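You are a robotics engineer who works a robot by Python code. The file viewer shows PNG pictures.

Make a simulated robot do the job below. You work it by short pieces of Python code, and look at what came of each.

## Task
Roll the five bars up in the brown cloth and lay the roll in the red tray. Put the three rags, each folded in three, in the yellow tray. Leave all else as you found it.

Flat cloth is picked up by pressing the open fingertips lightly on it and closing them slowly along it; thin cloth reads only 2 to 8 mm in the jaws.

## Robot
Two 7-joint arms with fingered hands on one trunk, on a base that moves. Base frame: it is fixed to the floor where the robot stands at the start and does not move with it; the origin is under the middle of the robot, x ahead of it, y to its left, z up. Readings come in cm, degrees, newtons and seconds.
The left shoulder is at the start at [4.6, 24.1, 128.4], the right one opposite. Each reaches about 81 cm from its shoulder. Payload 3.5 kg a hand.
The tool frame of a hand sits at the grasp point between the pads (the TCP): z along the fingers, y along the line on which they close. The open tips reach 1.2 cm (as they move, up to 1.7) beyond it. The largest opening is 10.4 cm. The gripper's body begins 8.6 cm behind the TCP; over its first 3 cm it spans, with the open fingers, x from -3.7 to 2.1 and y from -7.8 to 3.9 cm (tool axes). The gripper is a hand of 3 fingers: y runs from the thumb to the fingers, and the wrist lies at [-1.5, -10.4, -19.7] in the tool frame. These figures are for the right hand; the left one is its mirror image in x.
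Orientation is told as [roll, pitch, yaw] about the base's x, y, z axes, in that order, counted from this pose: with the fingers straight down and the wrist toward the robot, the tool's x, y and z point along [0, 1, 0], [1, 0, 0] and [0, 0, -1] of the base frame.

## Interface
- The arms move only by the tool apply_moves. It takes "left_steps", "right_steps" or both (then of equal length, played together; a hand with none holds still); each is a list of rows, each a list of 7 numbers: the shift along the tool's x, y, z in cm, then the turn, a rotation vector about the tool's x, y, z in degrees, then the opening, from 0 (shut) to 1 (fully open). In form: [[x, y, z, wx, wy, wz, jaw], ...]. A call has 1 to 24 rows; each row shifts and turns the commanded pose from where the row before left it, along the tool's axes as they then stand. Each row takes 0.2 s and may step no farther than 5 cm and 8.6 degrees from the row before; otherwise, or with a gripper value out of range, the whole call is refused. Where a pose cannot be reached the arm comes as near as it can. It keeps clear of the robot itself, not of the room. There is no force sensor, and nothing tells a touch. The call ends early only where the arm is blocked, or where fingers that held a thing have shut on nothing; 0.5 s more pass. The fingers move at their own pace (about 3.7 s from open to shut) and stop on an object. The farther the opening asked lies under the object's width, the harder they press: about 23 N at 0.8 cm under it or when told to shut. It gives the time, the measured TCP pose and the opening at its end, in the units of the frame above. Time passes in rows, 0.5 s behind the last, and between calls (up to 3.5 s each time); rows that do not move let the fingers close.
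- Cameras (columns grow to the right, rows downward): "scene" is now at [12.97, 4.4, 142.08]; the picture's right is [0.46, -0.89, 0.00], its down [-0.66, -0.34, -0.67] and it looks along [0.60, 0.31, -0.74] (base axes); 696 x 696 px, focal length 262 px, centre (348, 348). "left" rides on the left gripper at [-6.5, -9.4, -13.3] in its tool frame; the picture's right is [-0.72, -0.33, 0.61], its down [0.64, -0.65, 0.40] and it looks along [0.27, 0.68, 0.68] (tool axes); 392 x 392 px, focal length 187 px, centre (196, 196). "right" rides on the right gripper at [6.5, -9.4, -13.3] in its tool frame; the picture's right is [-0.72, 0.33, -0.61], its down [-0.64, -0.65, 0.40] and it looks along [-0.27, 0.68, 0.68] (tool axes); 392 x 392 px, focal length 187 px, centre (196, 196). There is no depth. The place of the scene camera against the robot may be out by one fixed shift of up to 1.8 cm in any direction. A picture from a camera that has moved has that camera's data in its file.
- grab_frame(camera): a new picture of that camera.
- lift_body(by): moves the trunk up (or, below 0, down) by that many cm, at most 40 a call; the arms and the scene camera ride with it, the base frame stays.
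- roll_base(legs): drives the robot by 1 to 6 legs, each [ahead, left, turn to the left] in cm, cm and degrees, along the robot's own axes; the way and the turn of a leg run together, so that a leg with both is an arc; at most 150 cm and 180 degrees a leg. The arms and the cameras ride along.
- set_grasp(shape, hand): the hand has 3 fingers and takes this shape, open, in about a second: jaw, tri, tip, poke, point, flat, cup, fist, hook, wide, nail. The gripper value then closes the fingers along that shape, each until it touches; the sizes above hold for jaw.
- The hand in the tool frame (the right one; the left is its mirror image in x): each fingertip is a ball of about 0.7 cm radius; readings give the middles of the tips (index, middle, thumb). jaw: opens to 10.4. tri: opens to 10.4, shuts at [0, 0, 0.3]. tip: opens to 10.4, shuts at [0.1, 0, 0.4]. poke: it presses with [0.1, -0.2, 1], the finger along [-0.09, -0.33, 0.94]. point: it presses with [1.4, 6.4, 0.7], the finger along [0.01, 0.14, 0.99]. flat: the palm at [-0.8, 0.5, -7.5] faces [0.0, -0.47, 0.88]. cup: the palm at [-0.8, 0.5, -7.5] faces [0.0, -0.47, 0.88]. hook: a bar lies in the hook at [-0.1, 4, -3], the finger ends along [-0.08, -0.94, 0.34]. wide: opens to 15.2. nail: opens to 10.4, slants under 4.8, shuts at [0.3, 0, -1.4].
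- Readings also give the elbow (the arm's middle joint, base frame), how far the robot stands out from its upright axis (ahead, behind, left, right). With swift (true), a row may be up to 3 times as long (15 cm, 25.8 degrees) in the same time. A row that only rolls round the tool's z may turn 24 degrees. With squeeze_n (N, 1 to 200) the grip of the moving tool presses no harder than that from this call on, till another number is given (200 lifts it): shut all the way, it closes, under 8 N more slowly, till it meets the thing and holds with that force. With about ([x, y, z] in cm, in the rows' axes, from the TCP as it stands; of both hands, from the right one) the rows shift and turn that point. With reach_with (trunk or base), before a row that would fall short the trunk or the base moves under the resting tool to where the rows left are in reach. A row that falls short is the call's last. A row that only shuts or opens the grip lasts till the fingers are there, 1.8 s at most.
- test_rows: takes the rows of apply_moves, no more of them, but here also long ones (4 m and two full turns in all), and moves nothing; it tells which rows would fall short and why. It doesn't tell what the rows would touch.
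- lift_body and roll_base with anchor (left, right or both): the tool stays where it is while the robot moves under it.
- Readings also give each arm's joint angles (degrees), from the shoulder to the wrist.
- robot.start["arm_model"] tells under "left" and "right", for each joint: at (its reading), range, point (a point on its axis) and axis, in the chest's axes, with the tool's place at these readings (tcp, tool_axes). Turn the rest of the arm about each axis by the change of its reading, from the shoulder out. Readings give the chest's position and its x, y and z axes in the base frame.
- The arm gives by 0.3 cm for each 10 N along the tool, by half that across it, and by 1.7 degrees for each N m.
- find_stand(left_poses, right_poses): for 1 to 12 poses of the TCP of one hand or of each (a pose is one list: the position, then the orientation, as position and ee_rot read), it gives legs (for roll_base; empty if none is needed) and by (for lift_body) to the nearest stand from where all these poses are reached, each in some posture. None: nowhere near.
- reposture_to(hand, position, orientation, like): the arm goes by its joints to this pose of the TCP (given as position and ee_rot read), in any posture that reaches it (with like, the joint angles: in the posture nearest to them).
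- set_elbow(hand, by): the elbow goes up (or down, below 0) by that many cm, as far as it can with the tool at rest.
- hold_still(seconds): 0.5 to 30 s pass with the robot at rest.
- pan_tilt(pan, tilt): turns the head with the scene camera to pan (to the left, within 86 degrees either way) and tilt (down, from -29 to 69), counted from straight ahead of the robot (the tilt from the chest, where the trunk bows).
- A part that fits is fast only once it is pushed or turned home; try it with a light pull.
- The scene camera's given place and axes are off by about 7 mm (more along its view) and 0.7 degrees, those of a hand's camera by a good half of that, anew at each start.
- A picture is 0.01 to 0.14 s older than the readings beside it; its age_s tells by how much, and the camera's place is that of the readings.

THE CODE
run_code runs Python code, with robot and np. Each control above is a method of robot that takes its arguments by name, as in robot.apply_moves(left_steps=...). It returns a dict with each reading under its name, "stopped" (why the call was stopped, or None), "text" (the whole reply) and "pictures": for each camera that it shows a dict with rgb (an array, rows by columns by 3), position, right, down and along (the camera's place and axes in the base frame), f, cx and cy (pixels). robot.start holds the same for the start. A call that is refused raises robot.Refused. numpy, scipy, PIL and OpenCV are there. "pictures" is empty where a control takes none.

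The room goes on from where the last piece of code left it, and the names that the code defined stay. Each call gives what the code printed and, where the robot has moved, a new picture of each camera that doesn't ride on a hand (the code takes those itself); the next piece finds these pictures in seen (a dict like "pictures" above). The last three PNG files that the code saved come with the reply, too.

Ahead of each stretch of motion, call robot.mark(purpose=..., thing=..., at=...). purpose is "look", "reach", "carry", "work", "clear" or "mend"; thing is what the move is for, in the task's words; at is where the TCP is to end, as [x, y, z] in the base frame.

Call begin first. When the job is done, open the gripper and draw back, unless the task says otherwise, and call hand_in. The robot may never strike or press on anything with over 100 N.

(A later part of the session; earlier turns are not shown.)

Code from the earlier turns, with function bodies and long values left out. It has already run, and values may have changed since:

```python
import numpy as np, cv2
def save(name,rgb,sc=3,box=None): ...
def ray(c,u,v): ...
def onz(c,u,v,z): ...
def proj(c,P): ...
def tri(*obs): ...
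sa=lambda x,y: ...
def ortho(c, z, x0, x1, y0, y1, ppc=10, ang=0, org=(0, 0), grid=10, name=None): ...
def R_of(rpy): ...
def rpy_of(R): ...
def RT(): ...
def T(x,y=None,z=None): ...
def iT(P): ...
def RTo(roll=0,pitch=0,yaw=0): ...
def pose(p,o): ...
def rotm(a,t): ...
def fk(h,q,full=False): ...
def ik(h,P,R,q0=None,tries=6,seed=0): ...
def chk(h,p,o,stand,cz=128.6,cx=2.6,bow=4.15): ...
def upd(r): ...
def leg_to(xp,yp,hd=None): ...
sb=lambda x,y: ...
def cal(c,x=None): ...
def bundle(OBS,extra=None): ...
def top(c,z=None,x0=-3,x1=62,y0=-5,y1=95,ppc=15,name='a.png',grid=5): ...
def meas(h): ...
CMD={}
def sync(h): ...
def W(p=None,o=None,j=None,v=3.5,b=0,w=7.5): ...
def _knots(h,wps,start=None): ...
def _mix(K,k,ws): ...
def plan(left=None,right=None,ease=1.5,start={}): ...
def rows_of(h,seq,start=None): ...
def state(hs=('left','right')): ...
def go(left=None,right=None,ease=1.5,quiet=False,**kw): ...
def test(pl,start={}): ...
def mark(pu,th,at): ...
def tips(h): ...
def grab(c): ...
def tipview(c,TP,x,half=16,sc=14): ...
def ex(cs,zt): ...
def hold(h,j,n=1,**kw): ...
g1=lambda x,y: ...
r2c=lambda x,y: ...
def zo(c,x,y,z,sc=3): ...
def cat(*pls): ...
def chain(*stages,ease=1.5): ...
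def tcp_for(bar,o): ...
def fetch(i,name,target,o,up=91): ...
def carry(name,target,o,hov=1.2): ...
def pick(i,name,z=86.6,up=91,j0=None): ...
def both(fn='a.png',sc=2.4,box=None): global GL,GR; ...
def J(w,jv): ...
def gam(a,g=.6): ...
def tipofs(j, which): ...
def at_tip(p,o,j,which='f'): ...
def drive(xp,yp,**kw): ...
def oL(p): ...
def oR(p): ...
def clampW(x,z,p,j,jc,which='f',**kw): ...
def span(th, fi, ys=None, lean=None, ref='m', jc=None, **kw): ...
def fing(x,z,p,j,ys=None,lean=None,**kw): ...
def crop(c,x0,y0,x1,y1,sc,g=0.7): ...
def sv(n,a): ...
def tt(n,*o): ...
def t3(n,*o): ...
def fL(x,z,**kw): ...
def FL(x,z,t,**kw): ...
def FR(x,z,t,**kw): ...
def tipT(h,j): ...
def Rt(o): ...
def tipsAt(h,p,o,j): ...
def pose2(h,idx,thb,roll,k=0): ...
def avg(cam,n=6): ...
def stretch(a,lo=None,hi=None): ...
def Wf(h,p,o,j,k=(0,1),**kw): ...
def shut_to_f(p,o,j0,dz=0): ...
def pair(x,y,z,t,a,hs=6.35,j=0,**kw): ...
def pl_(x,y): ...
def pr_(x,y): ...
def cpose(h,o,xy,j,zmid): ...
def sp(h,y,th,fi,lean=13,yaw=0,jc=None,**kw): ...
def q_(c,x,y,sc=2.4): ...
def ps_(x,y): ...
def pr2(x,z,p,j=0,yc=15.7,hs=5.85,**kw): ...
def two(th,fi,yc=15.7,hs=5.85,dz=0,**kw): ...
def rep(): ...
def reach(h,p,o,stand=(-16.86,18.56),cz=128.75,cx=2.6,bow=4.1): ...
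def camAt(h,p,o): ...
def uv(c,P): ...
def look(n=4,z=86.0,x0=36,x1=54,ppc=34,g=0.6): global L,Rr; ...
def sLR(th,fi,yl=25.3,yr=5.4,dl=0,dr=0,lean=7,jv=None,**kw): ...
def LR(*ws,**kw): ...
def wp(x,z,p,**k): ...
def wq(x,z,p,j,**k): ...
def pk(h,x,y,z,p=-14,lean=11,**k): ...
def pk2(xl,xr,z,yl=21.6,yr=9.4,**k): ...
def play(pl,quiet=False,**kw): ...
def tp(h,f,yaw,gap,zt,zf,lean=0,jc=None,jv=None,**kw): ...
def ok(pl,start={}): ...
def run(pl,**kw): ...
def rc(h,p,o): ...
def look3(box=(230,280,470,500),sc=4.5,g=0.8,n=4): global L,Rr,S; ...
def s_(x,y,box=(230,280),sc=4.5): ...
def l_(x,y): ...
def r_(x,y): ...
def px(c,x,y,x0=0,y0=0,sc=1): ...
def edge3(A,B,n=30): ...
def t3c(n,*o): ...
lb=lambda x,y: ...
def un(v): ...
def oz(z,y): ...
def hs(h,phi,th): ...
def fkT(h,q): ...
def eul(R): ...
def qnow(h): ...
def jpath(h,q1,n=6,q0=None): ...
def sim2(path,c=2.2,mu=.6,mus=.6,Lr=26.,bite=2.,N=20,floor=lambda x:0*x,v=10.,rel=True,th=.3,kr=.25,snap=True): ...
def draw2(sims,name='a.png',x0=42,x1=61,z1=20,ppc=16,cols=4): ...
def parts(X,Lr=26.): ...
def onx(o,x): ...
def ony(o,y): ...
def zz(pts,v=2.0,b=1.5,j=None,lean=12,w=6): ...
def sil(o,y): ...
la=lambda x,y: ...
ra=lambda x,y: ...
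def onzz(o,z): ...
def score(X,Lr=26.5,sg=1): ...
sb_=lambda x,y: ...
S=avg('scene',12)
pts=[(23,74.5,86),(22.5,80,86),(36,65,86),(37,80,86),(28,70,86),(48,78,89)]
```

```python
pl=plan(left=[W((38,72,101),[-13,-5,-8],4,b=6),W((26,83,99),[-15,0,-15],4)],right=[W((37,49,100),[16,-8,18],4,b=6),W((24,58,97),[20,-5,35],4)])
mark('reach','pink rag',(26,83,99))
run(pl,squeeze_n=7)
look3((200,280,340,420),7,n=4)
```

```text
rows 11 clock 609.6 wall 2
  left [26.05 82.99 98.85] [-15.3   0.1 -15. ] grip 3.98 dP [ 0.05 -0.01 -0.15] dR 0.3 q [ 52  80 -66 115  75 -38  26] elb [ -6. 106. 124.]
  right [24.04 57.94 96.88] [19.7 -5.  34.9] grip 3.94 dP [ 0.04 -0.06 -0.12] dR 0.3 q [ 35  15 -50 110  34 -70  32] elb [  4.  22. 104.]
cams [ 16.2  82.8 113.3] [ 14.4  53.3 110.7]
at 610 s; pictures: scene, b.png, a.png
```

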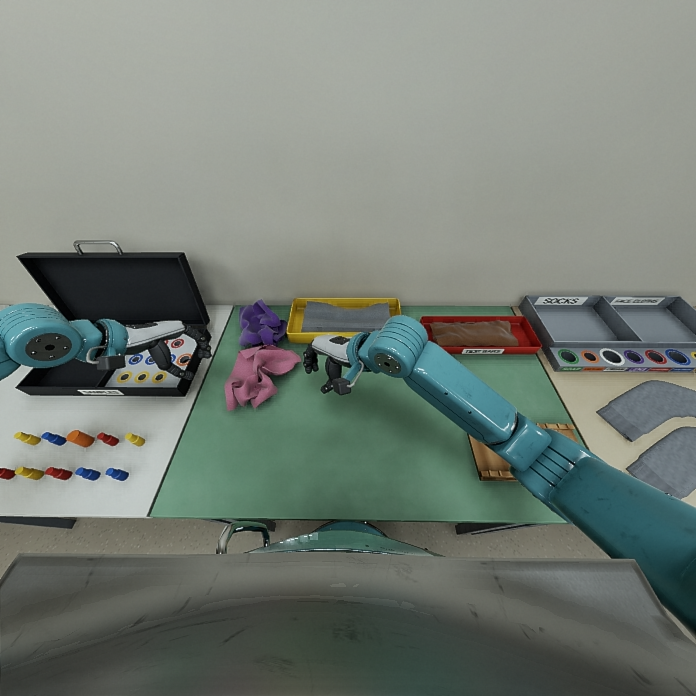

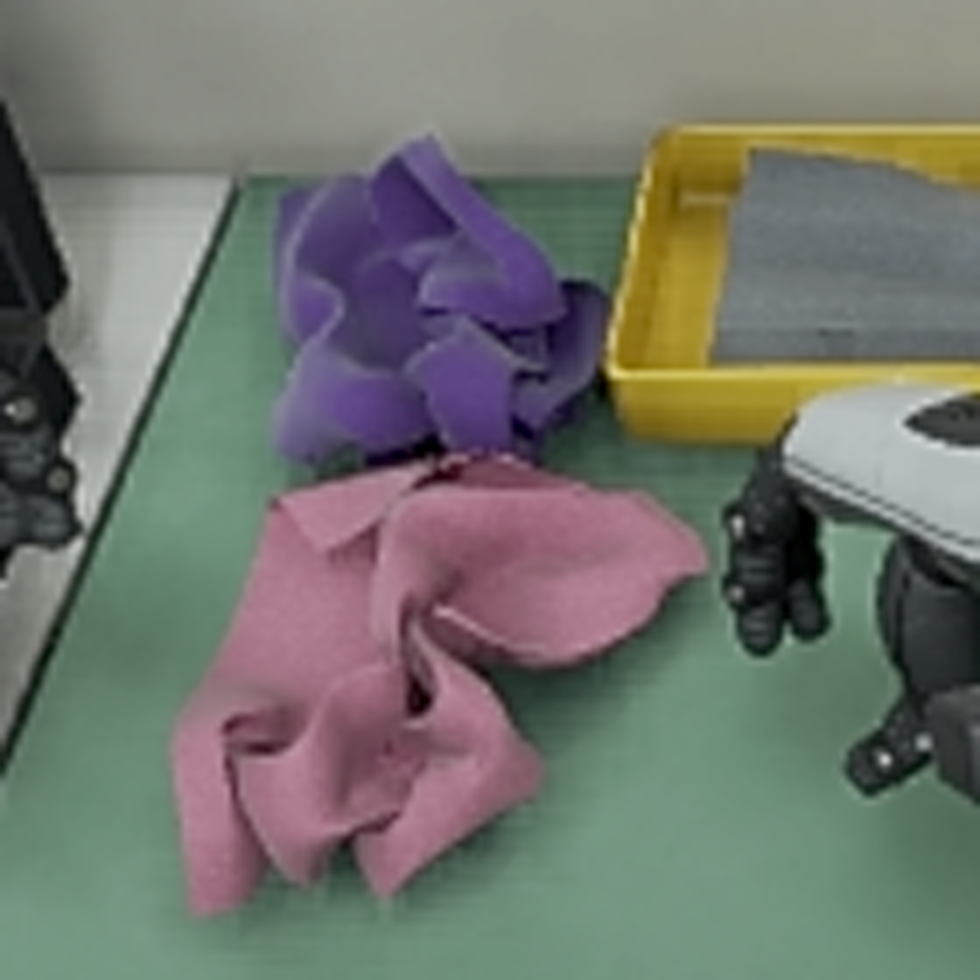

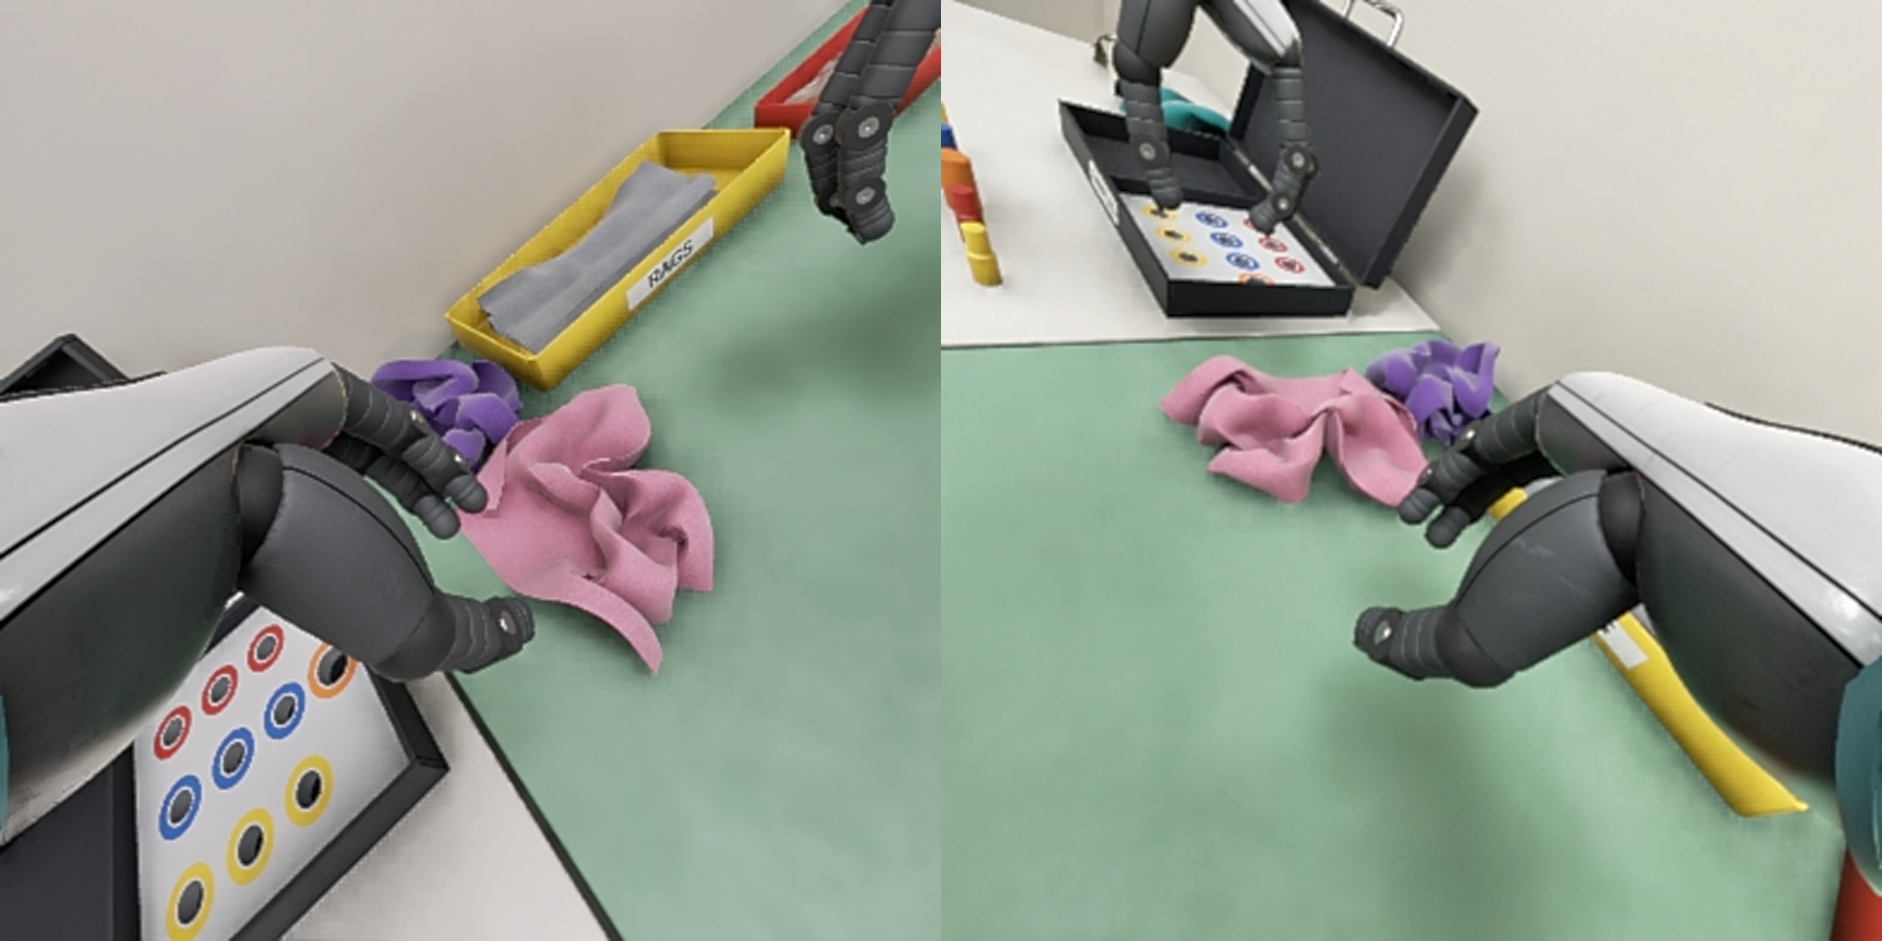

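```python
L=avg('left',8);Rr=avg('right',8)
sv('a.png',crop(L,180,145,310,290,7,.8));sv('b.png',crop(Rr,80,135,215,220,9,.8));sv('c.png',crop(L,180,45,335,165,7,.7))
```

```text
at 610 s; pictures: a.png, b.png, c.png
```

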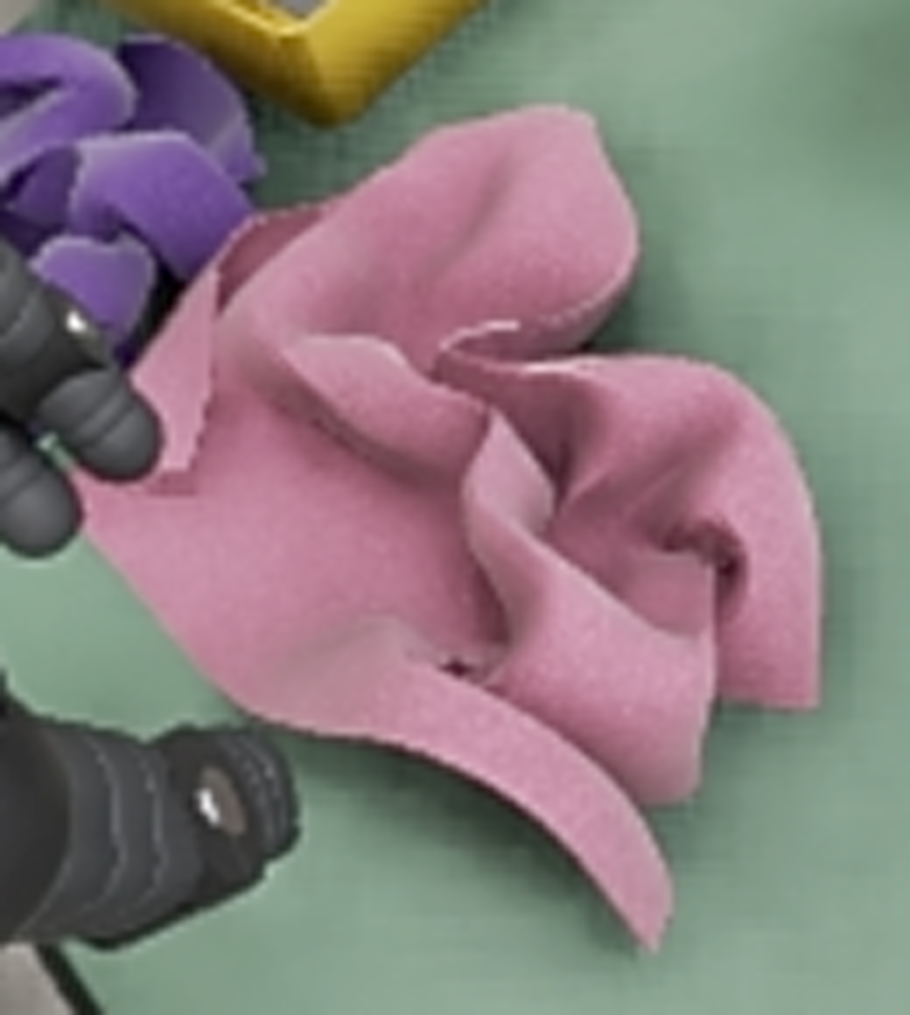

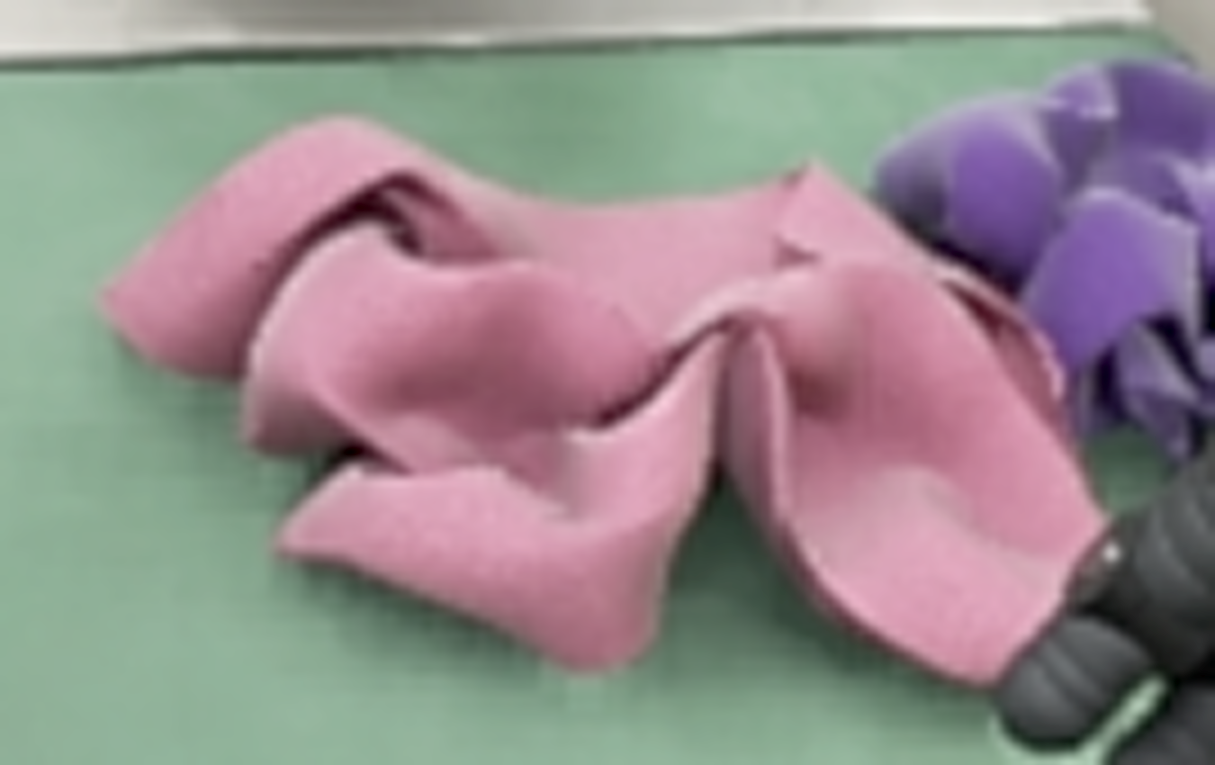

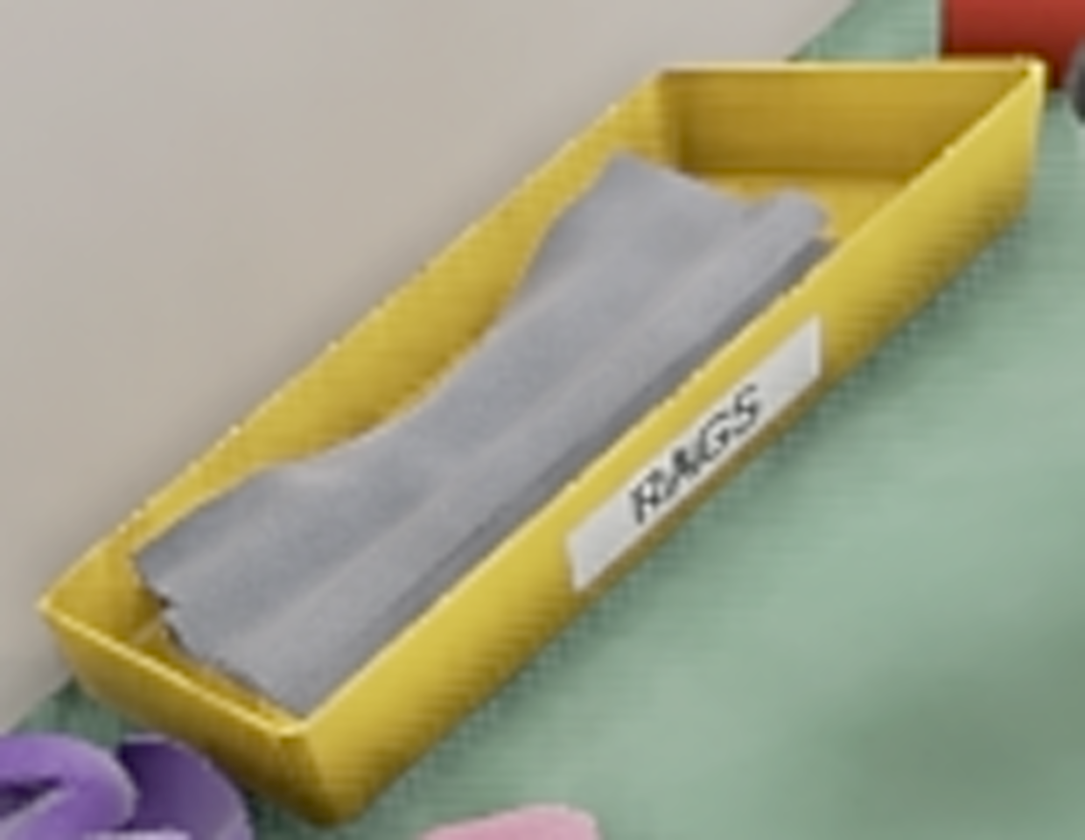

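```python
la=lambda x,y:px(L,x,y,180,145,7); ra=lambda x,y:px(Rr,x,y,80,135,9); sb_=lambda x,y:px(S,x,y,200,280,7)
K1=t3c('K1',la(655,950),ra(100,298),sb_(195,917));K2=t3c('K2',la(817,710),ra(275,548),sb_(388,897));K3=t3c('K3',la(188,470),ra(778,240),sb_(325,550));K4=t3c('K4',la(590,112),sb_(708,572))
print('K1 left edge');edge3([la(655,950),la(600,885),la(530,820),la(460,775),la(380,742),la(290,725),la(220,690)],[sb_(195,917),sb_(185,850),sb_(175,770),sb_(180,715),sb_(215,655),sb_(245,590)])
print('K1 other edge');edge3([ra(100,298),ra(130,335),ra(170,368),ra(235,375)],[sb_(195,917),sb_(235,908),sb_(268,872)])
print('K1 ridge');edge3([la(670,900),la(620,800),la(540,725),la(450,672),la(390,620)],[ra(130,280),ra(200,205),ra(270,140),ra(340,115),ra(420,150),ra(480,190)])
print('K2 edge a');edge3([la(817,710),la(765,705),la(718,700)],[ra(275,548),ra(345,470)])
print('K2 edge b');edge3([sb_(388,897),sb_(440,852),sb_(500,812),sb_(540,790)],[ra(275,548),ra(400,575),ra(500,630),ra(580,668),ra(640,655)])
print('K2 top');edge3([la(817,700),la(820,600),la(800,480),la(750,400)],[ra(275,548),ra(345,470),ra(500,470),ra(580,520),ra(660,520)]);
```

```text
K1 [21.91 80.35 85.64] [0.05, 0.02, 0.07]
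K2 [23.18 74.53 84.34] [0.06, 0.02, 0.07]
K3 [37.18 79.93 85.43] [0.03, 0.1, 0.06]
K4 [37.08 65.02 84.76] [0.25, 0.25]
K1 left edge
[21.9 80.3 85.8] 0.01
[23.  80.3 87.2] 0.01
[24.2 80.5 88.4] 0.01
[25.4 80.8 88.9] 0.0
[27.1 81.4 88.5] 0.01
[29.4 82.5 86.9] 0.0
[32.  83.1 85.2] 0.02
K1 other edge
[21.2 77.9 88. ] 0.01
[22.8 81.4 83.6] 0.0
[23.  79.7 84.2] 0.0
[23.9 78.9 84.6] 0.0
K1 ridge
[22.2 79.6 86.7] 0.05
[23.3 79.2 88.7] 0.01
[24.6 79.3 90. ] 0.01
[26.6 79.7 89.7] 0.0
[28.8 79.5 88.2] 0.04
K2 edge a
[23.2 74.6 84.3] 0.03
[23.9 75.1 84.3] 0.01
[24.5 75.7 84.4] 0.0
K2 edge b
[23.1 74.4 84.6] 0.01
[24.4 72.6 85.4] 0.01
[26.8 71.4 83.8] 0.0
[27.1 69.7 85. ] 0.0
K2 top
[23.2 74.4 84.5] 0.01
[23.8 73.6 87.1] 0.01
[25.1 72.3 88.3] 0.01
[27.2 71.1 87.6] 0.01
at 610 s; pictures: none, as the robot has not moved
```

```python
t3c('mid tip',la(692,800),ra(248,442),sb_(307,886))
print('mid lobe left/top');edge3([sb_(285,878),sb_(262,845),sb_(245,800),sb_(240,760)],[ra(248,442),ra(250,370),ra(280,290),ra(320,240),ra(370,225)])
edge3([la(640,802),la(590,745),la(540,715)],[sb_(307,886),sb_(285,878),sb_(262,845),sb_(245,800),sb_(240,760)])
print('K1 wall');edge3([ra(235,375),ra(262,290),ra(310,225),ra(370,180)],[sb_(268,872),sb_(245,820),sb_(232,770),sb_(225,725),sb_(245,712)])
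G=np.array([24.1,79.75,86.6])
for ph,th in((-19,-40),(-25,-35),(-30,-45)):
    o=hs('left',ph,th);y=Rt(o)[:,1];print(o,rc('left',G,o),tipsAt('left',G+.6*y,o,1.9).round(1).tolist(),tipsAt('left',G,o,0).round(1).tolist())
```

```text
mid tip [23.7  77.52 84.09] [0.06, 0.03, 0.03]
mid lobe left/top
[24.1 78.4 84. ] 0.0
[24.4 78.6 86. ] 0.0
[25.2 78.9 87.6] 0.01
[26.6 79.5 87.6] 0.08
[24.1 78.4 84.9] 0.0
[24.7 78.6 87.4] 0.0
[25.5 78.9 88. ] 0.01
K1 wall
[23.9 78.7 84.8] 0.03
[24.2 78.6 87. ] 0.0
[25.1 78.9 88.3] 0.01
[26.4 79.3 88.9] 0.0
[-50.   0.  71.] (0.0, [-19, 10, -9, 117, -39, -49, 118]) [[25.5, 81.7, 86.8], [24.4, 82.0, 85.5], [24.0, 78.6, 86.4]] [[25.0, 80.2, 86.8], [23.9, 80.5, 85.5], [24.1, 79.0, 86.4]]
[-55.   0.  65.] (0.0, [-22, 9, -3, 115, -34, -34, 114]) [[25.6, 81.5, 86.9], [24.8, 81.9, 85.5], [23.9, 78.6, 86.4]] [[25.0, 80.1, 86.9], [24.1, 80.5, 85.5], [24.0, 79.0, 86.4]]
[-45.   0.  60.] (0.0, [-19, 16, -6, 119, -22, -47, 102]) [[25.8, 81.4, 86.8], [24.8, 82.0, 85.6], [23.8, 78.7, 86.4]] [[25.1, 80.0, 86.8], [24.0, 80.6, 85.6], [23.9, 79.0, 86.4]]
at 610 s; pictures: none, as the robot has not moved
```

```python
G=np.array([24.0,79.25,86.4]);o=hs('left',-30,-38);R=Rt(o);y,z=R[:,1],R[:,2];Gp=G+.65*y
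print(tipsAt('left',Gp,o,2.4).round(1).tolist(),tipsAt('left',Gp,o,0).round(1).tolist())
pl=plan(left=[W(Gp-7*z,o,2.4,b=2.5,w=8),W(Gp,o,2.4,v=1.8)],right=[W((26.5,44,104),[40,-20,15],4,b=2.5),W((28,39,107),[48,-24,6],4)])
mark('reach','pink rag corner',Gp)
run(pl,squeeze_n=7)
look3((200,300,340,440),7,n=4)
```

```text
[[25.9, 81.1, 86.6], [24.9, 81.6, 85.3], [23.6, 78.0, 86.2]] [[25.3, 80.1, 86.6], [24.3, 80.6, 85.3], [24.2, 79.0, 86.2]]
rows 15 clock 613.1 wall 3
  left [24.42 79.76 86.27] [-52.1   0.3  60.1] grip 2.22 dP [ 0.1  -0.06 -0.13] dR 0.3 q [  7  54 -57 115 -35 -64 164] elb [-10.  99. 109.]
  right [ 28.03  38.88 106.91] [ 48.1 -23.9   6. ] grip 3.98 dP [ 0.03 -0.12 -0.09] dR 0.1 q [  9  46 -17 124  60 -31  32] elb [ -8.   7. 108.]
cams [14.1 74.9 99.6] [ 14.6  32.  115.7]
at 613 s; pictures: scene, b.png, a.png
```

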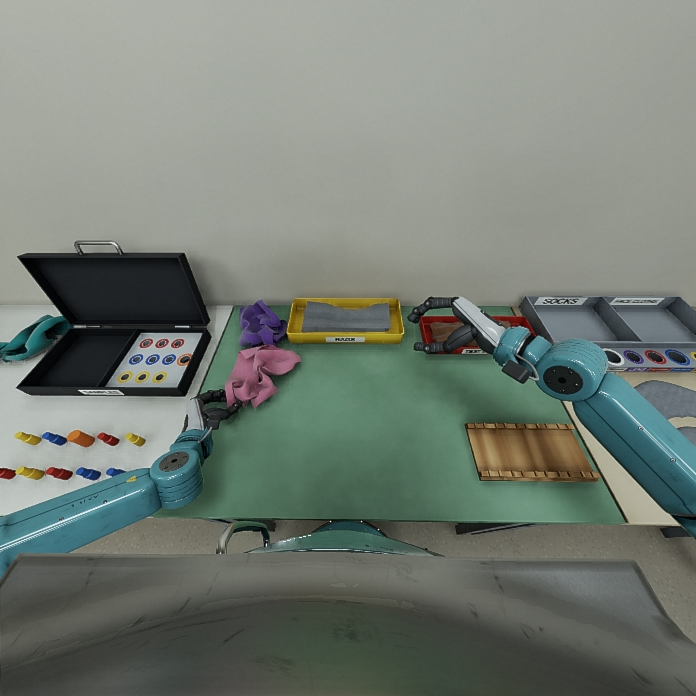

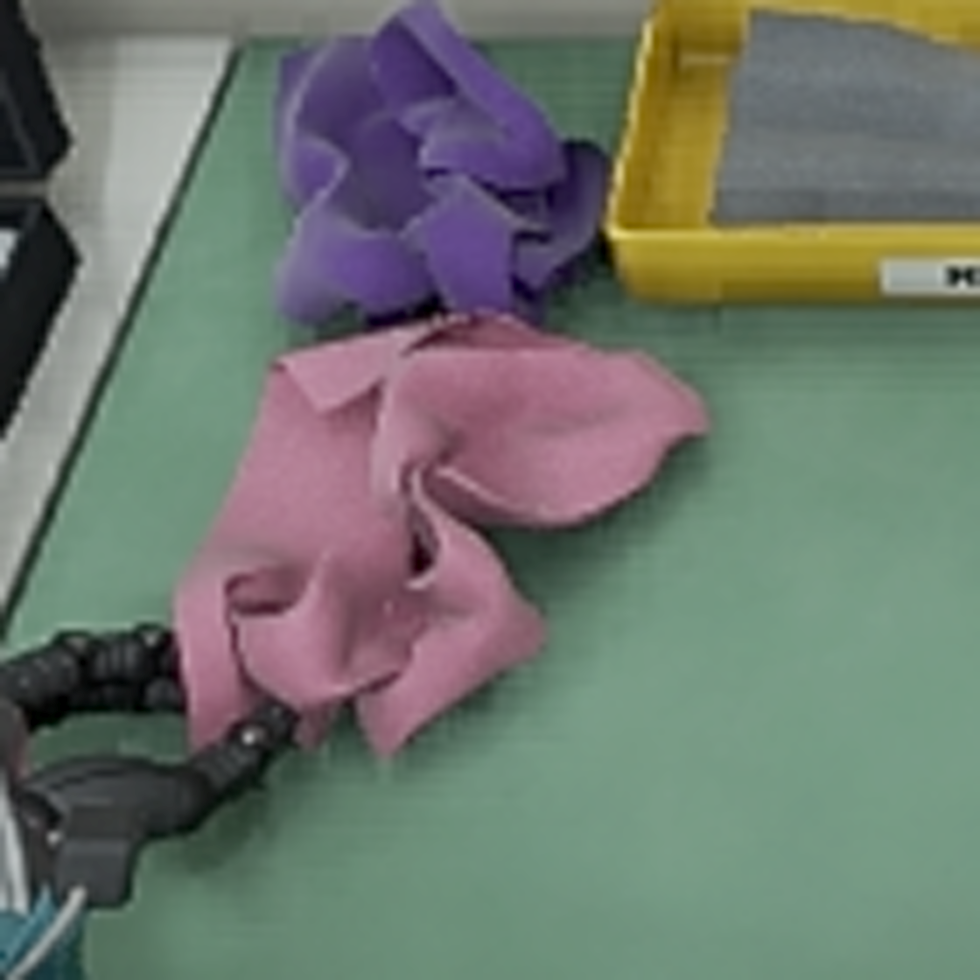

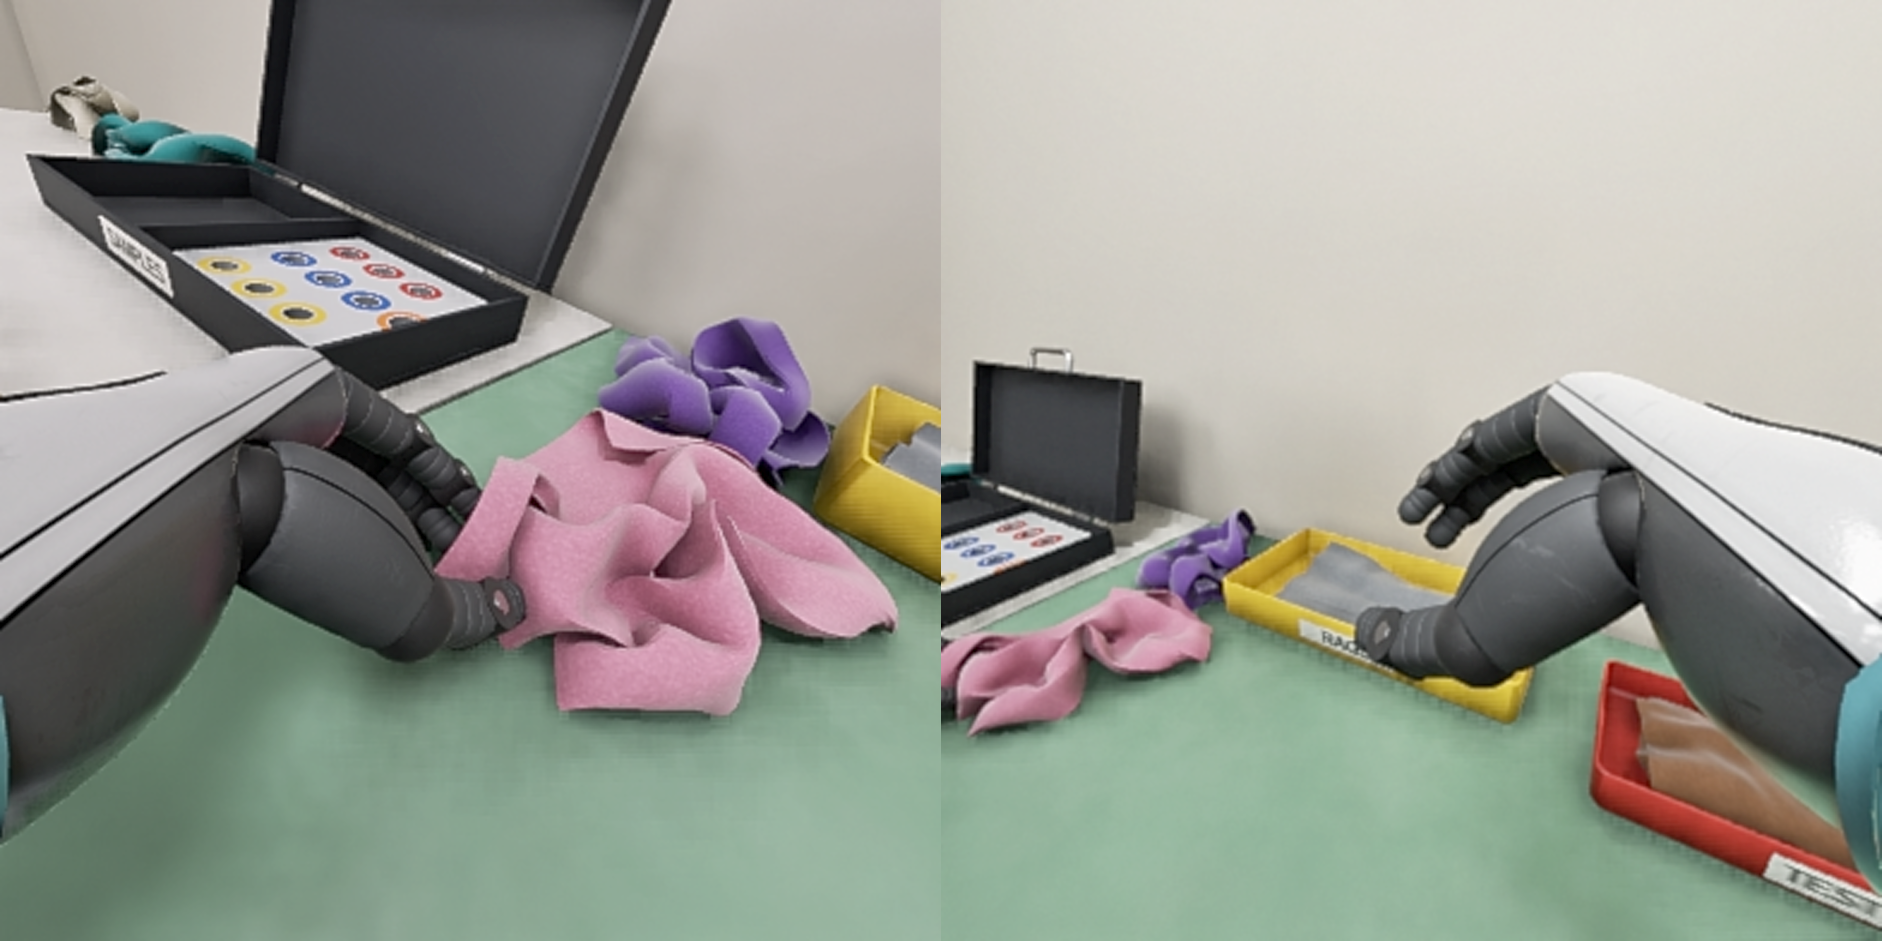

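```python
p=CMD['left'][0]
pl=chain(dict(left=[W(p-.25*z-.2*y,None,1.5,v=1)],ease=.5),dict(n=1,left=0))
play(pl,squeeze_n=7);rep()
look3((200,300,340,440),7,n=4);sv('a.png',crop(L,150,160,330,310,6,.8))
```

```text
rows 4 clock 615.4 wall 4
  left [24.21 79.64 86.35] [-52.1   0.3  60.1] grip 0.0 dP [ 0.15 -0.09 -0.2 ] dR 0.3 q [  2  52 -51 116 -36 -62 161] elb [-12.  99. 108.]
left tips [[25.1, 79.65, 86.62], [23.99, 80.03, 85.28], [23.96, 78.8, 86.03]] defl [[-0.09, -0.25, 0.06], [-0.02, -0.47, -0.03], [0.13, -0.11, 0.02]]
right tips [[30.34, 39.83, 108.17], [30.95, 38.75, 106.98], [25.6, 38.87, 105.63]] defl [[0.02, 0.01, -0.01], [0.0, -0.02, 0.01], [0.04, 0.03, -0.06]]
cams [13.9 74.8 99.7] [ 14.6  32.  115.6]
at 616 s; pictures: scene, b.png, a.png
```

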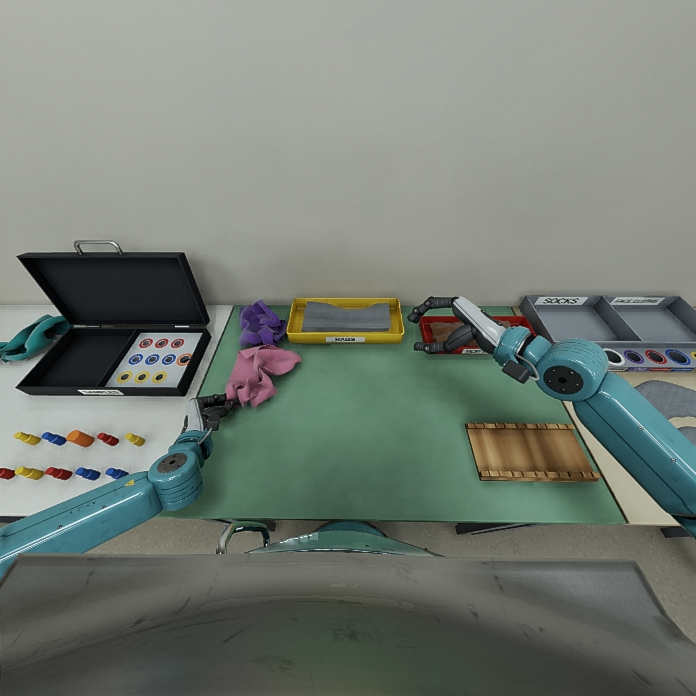

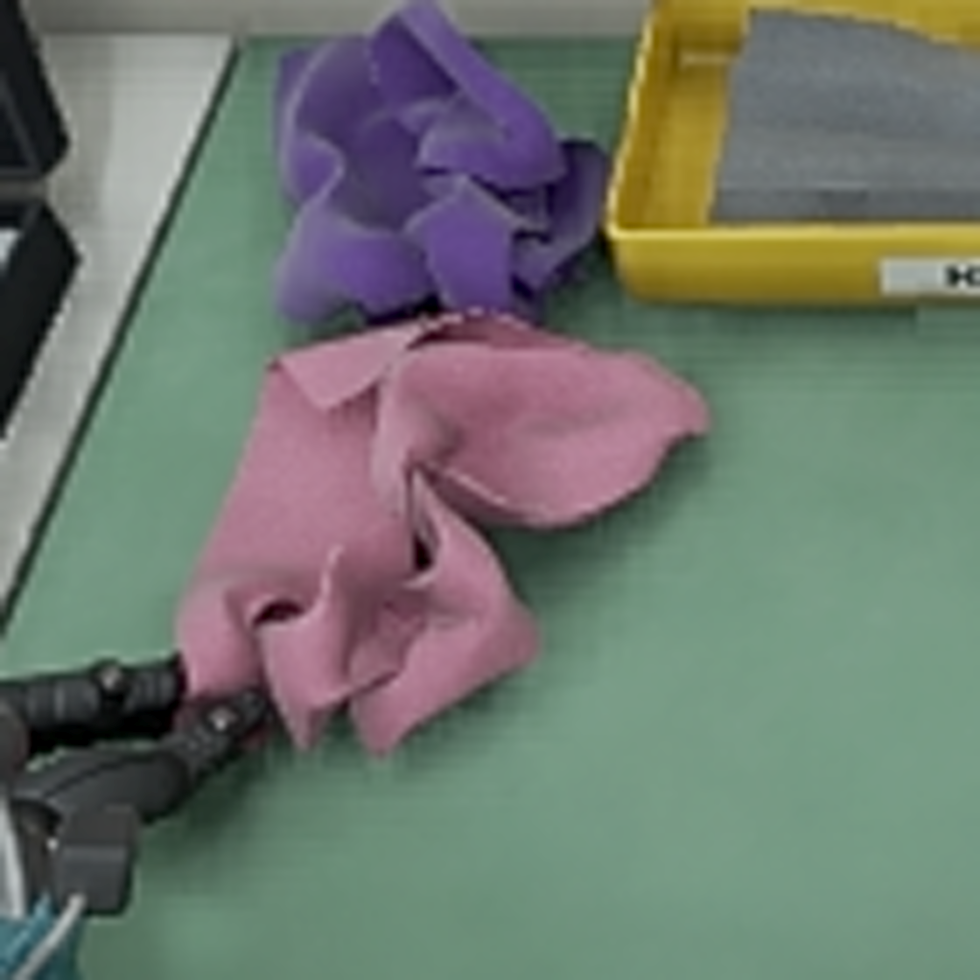

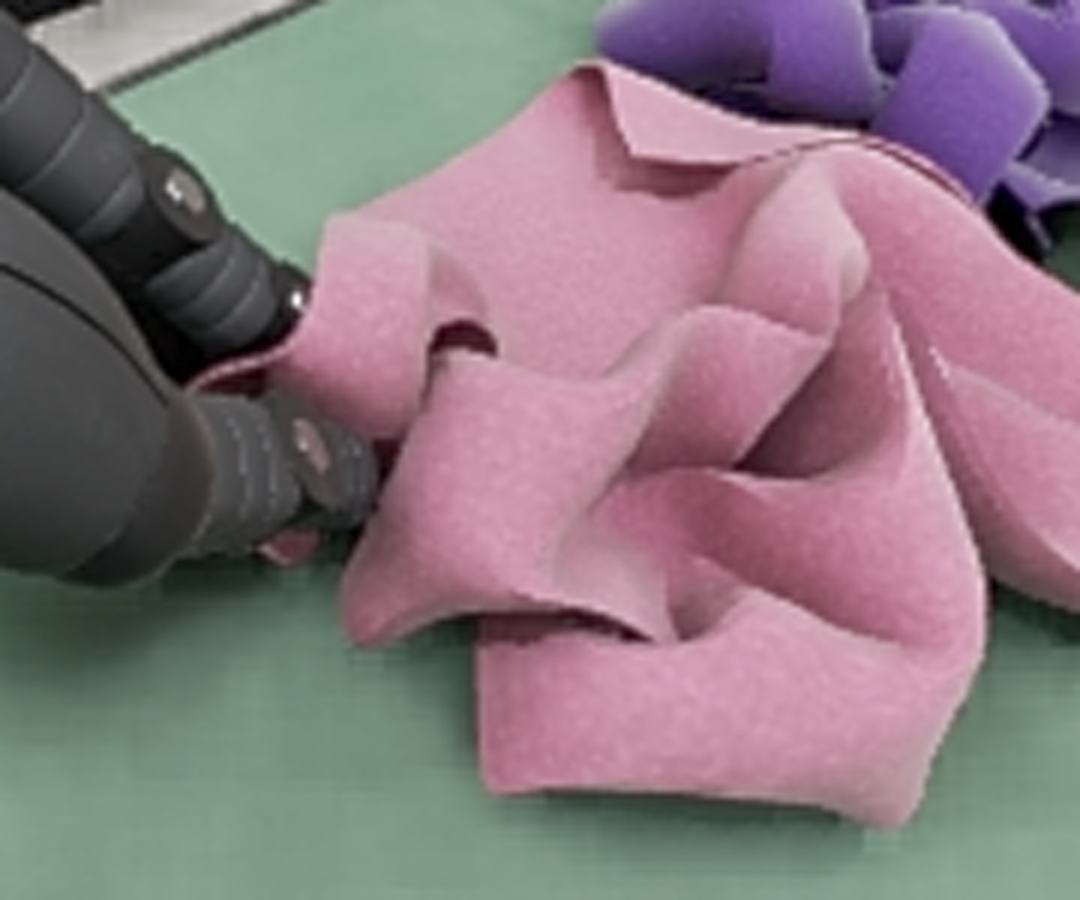

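```python
pl=plan(left=[W((29,73,104),[-22,-25,12],b=5,v=4),W((32,62,120),[22,-28,-40],b=4,v=4),W((32,56,122),[58,-20,-135])])
mark('work','pink rag: hang it by a corner',(32,56,122))
run(pl,squeeze_n=7)
look3((230,230,430,430),5,n=4);look3((230,230,430,430),5,n=4)
```

```text
rows 27 clock 622.2 wall 13
  left [ 32.13  56.15 122.02] [  58.   -20.3 -134.8] grip 0.0 dP [0.13 0.15 0.02] dR 0.4 q [  73   42  -59   96  136  -52 -111] elb [ 10.  95. 122.]
cams [ 28.3  73.2 120.2] [ 14.6  32.  115.6]
cams [ 28.3  73.2 120.2] [ 14.6  32.  115.6]
at 624 s; pictures: scene, b.png, a.png
```

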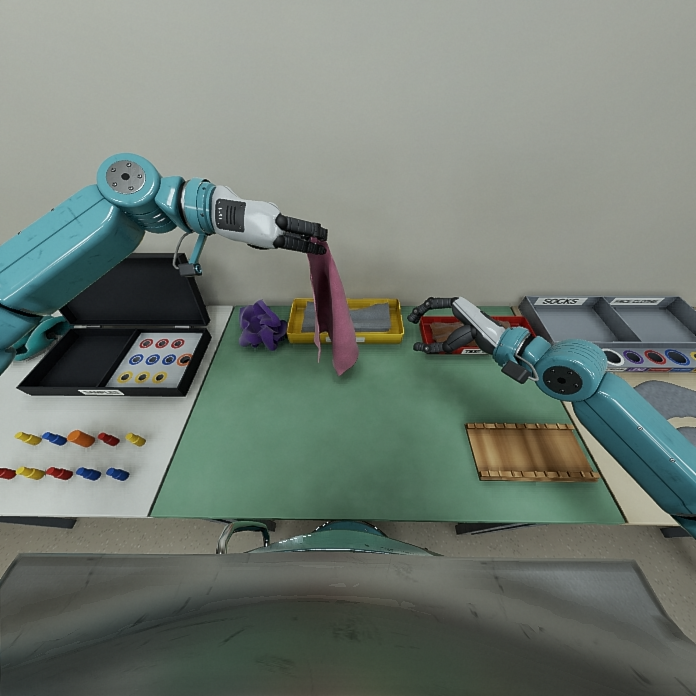

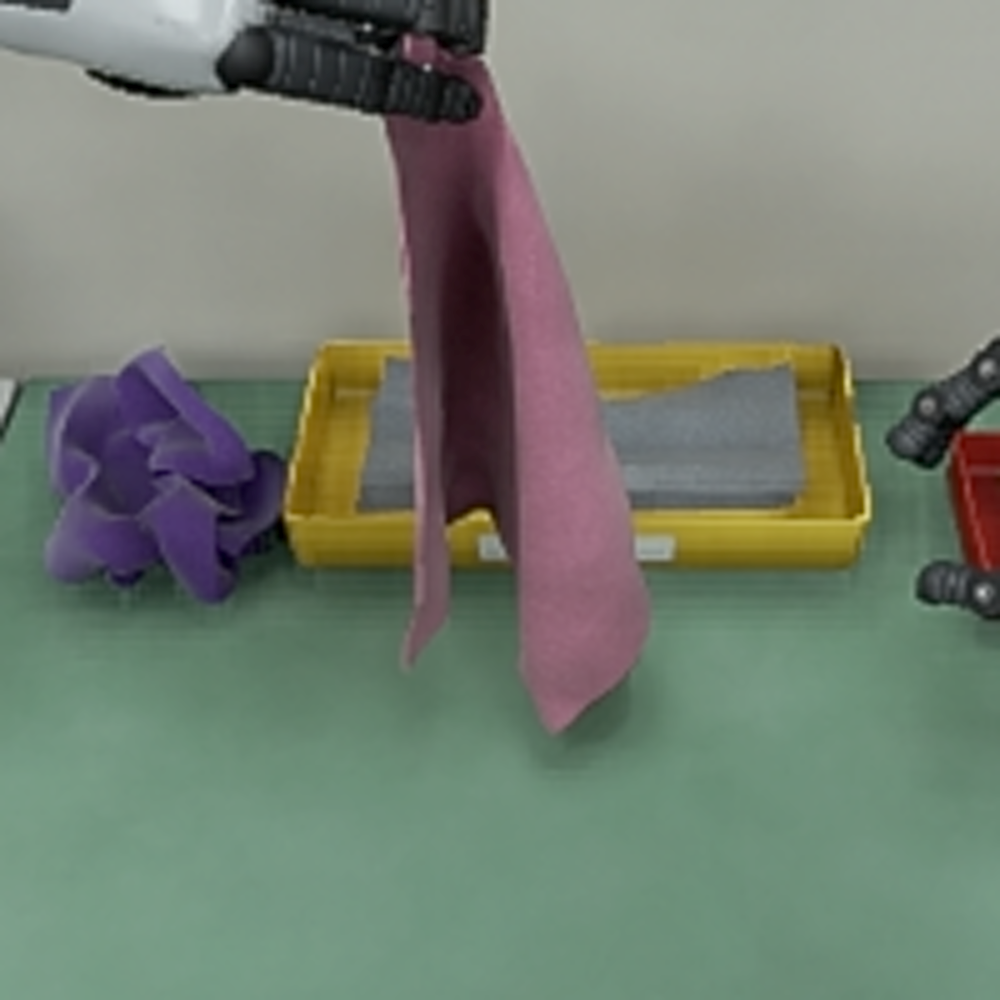

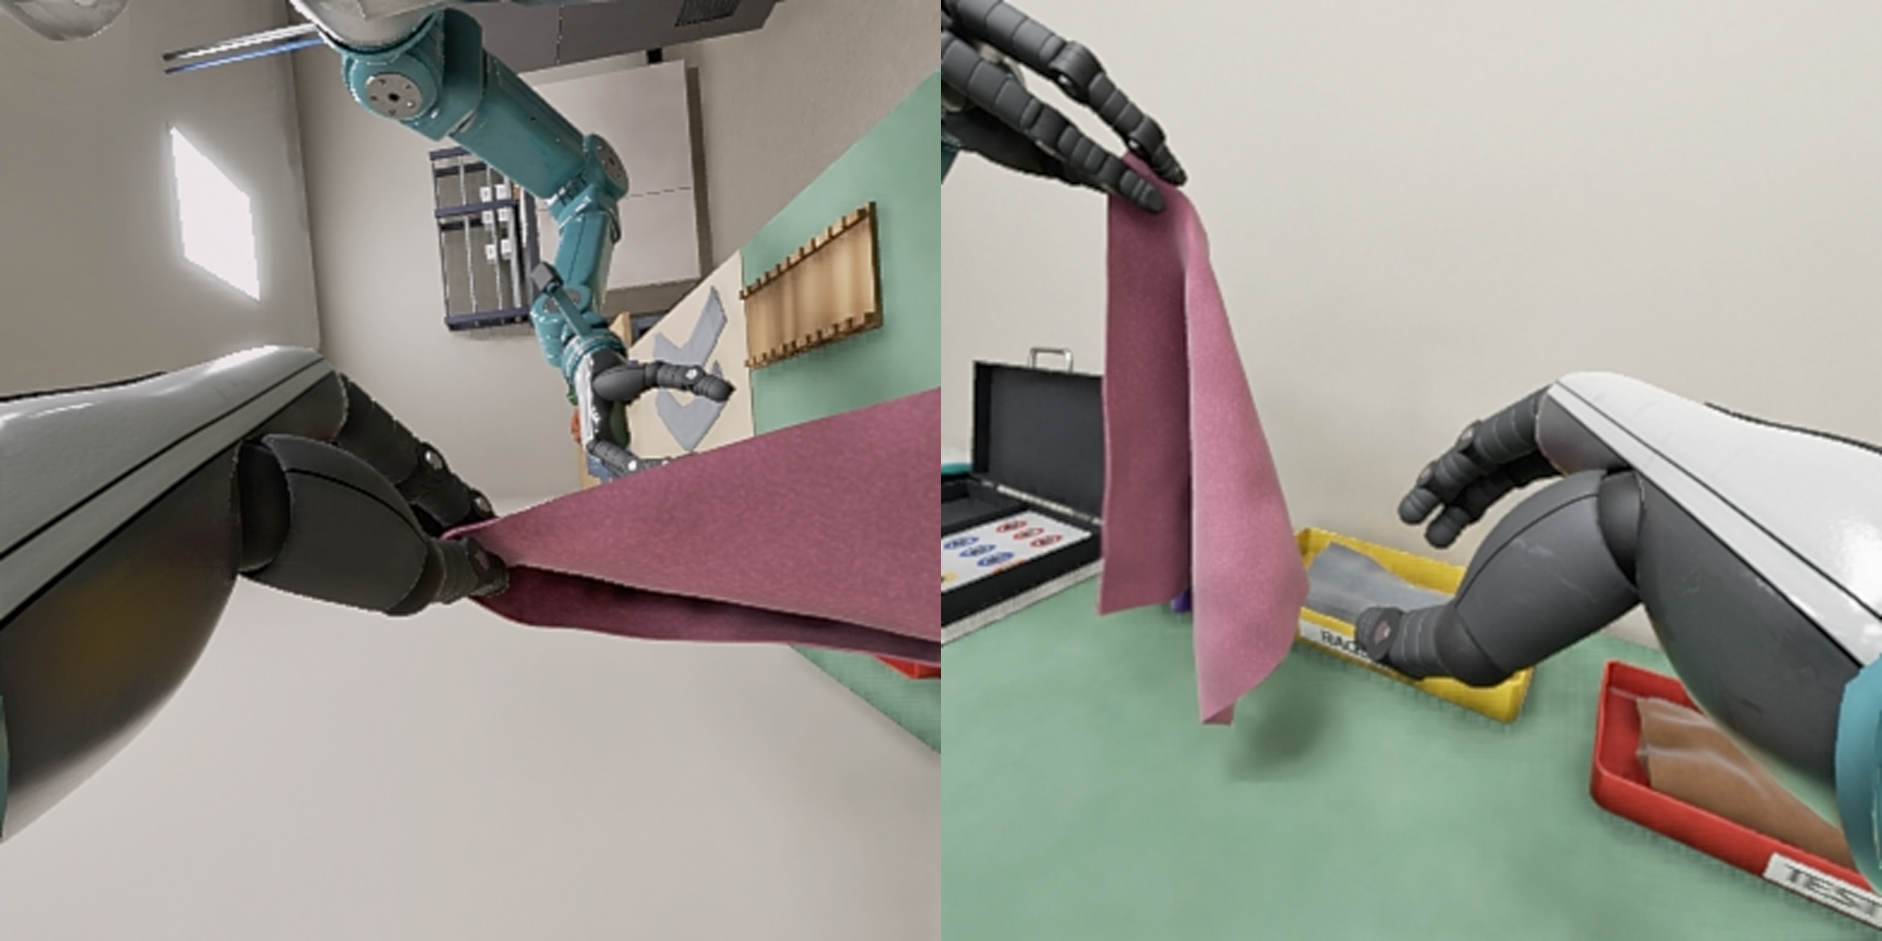

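```python
look3((230,230,430,430),5,n=4)
sv('a.png',crop(Rr,45,170,165,310,7,.8));sv('b.png',crop(S,295,300,375,385,11,.8))
```

```text
cams [ 28.3  73.2 120.2] [ 14.6  32.  115.6]
at 626 s; pictures: a.png, b.png
```

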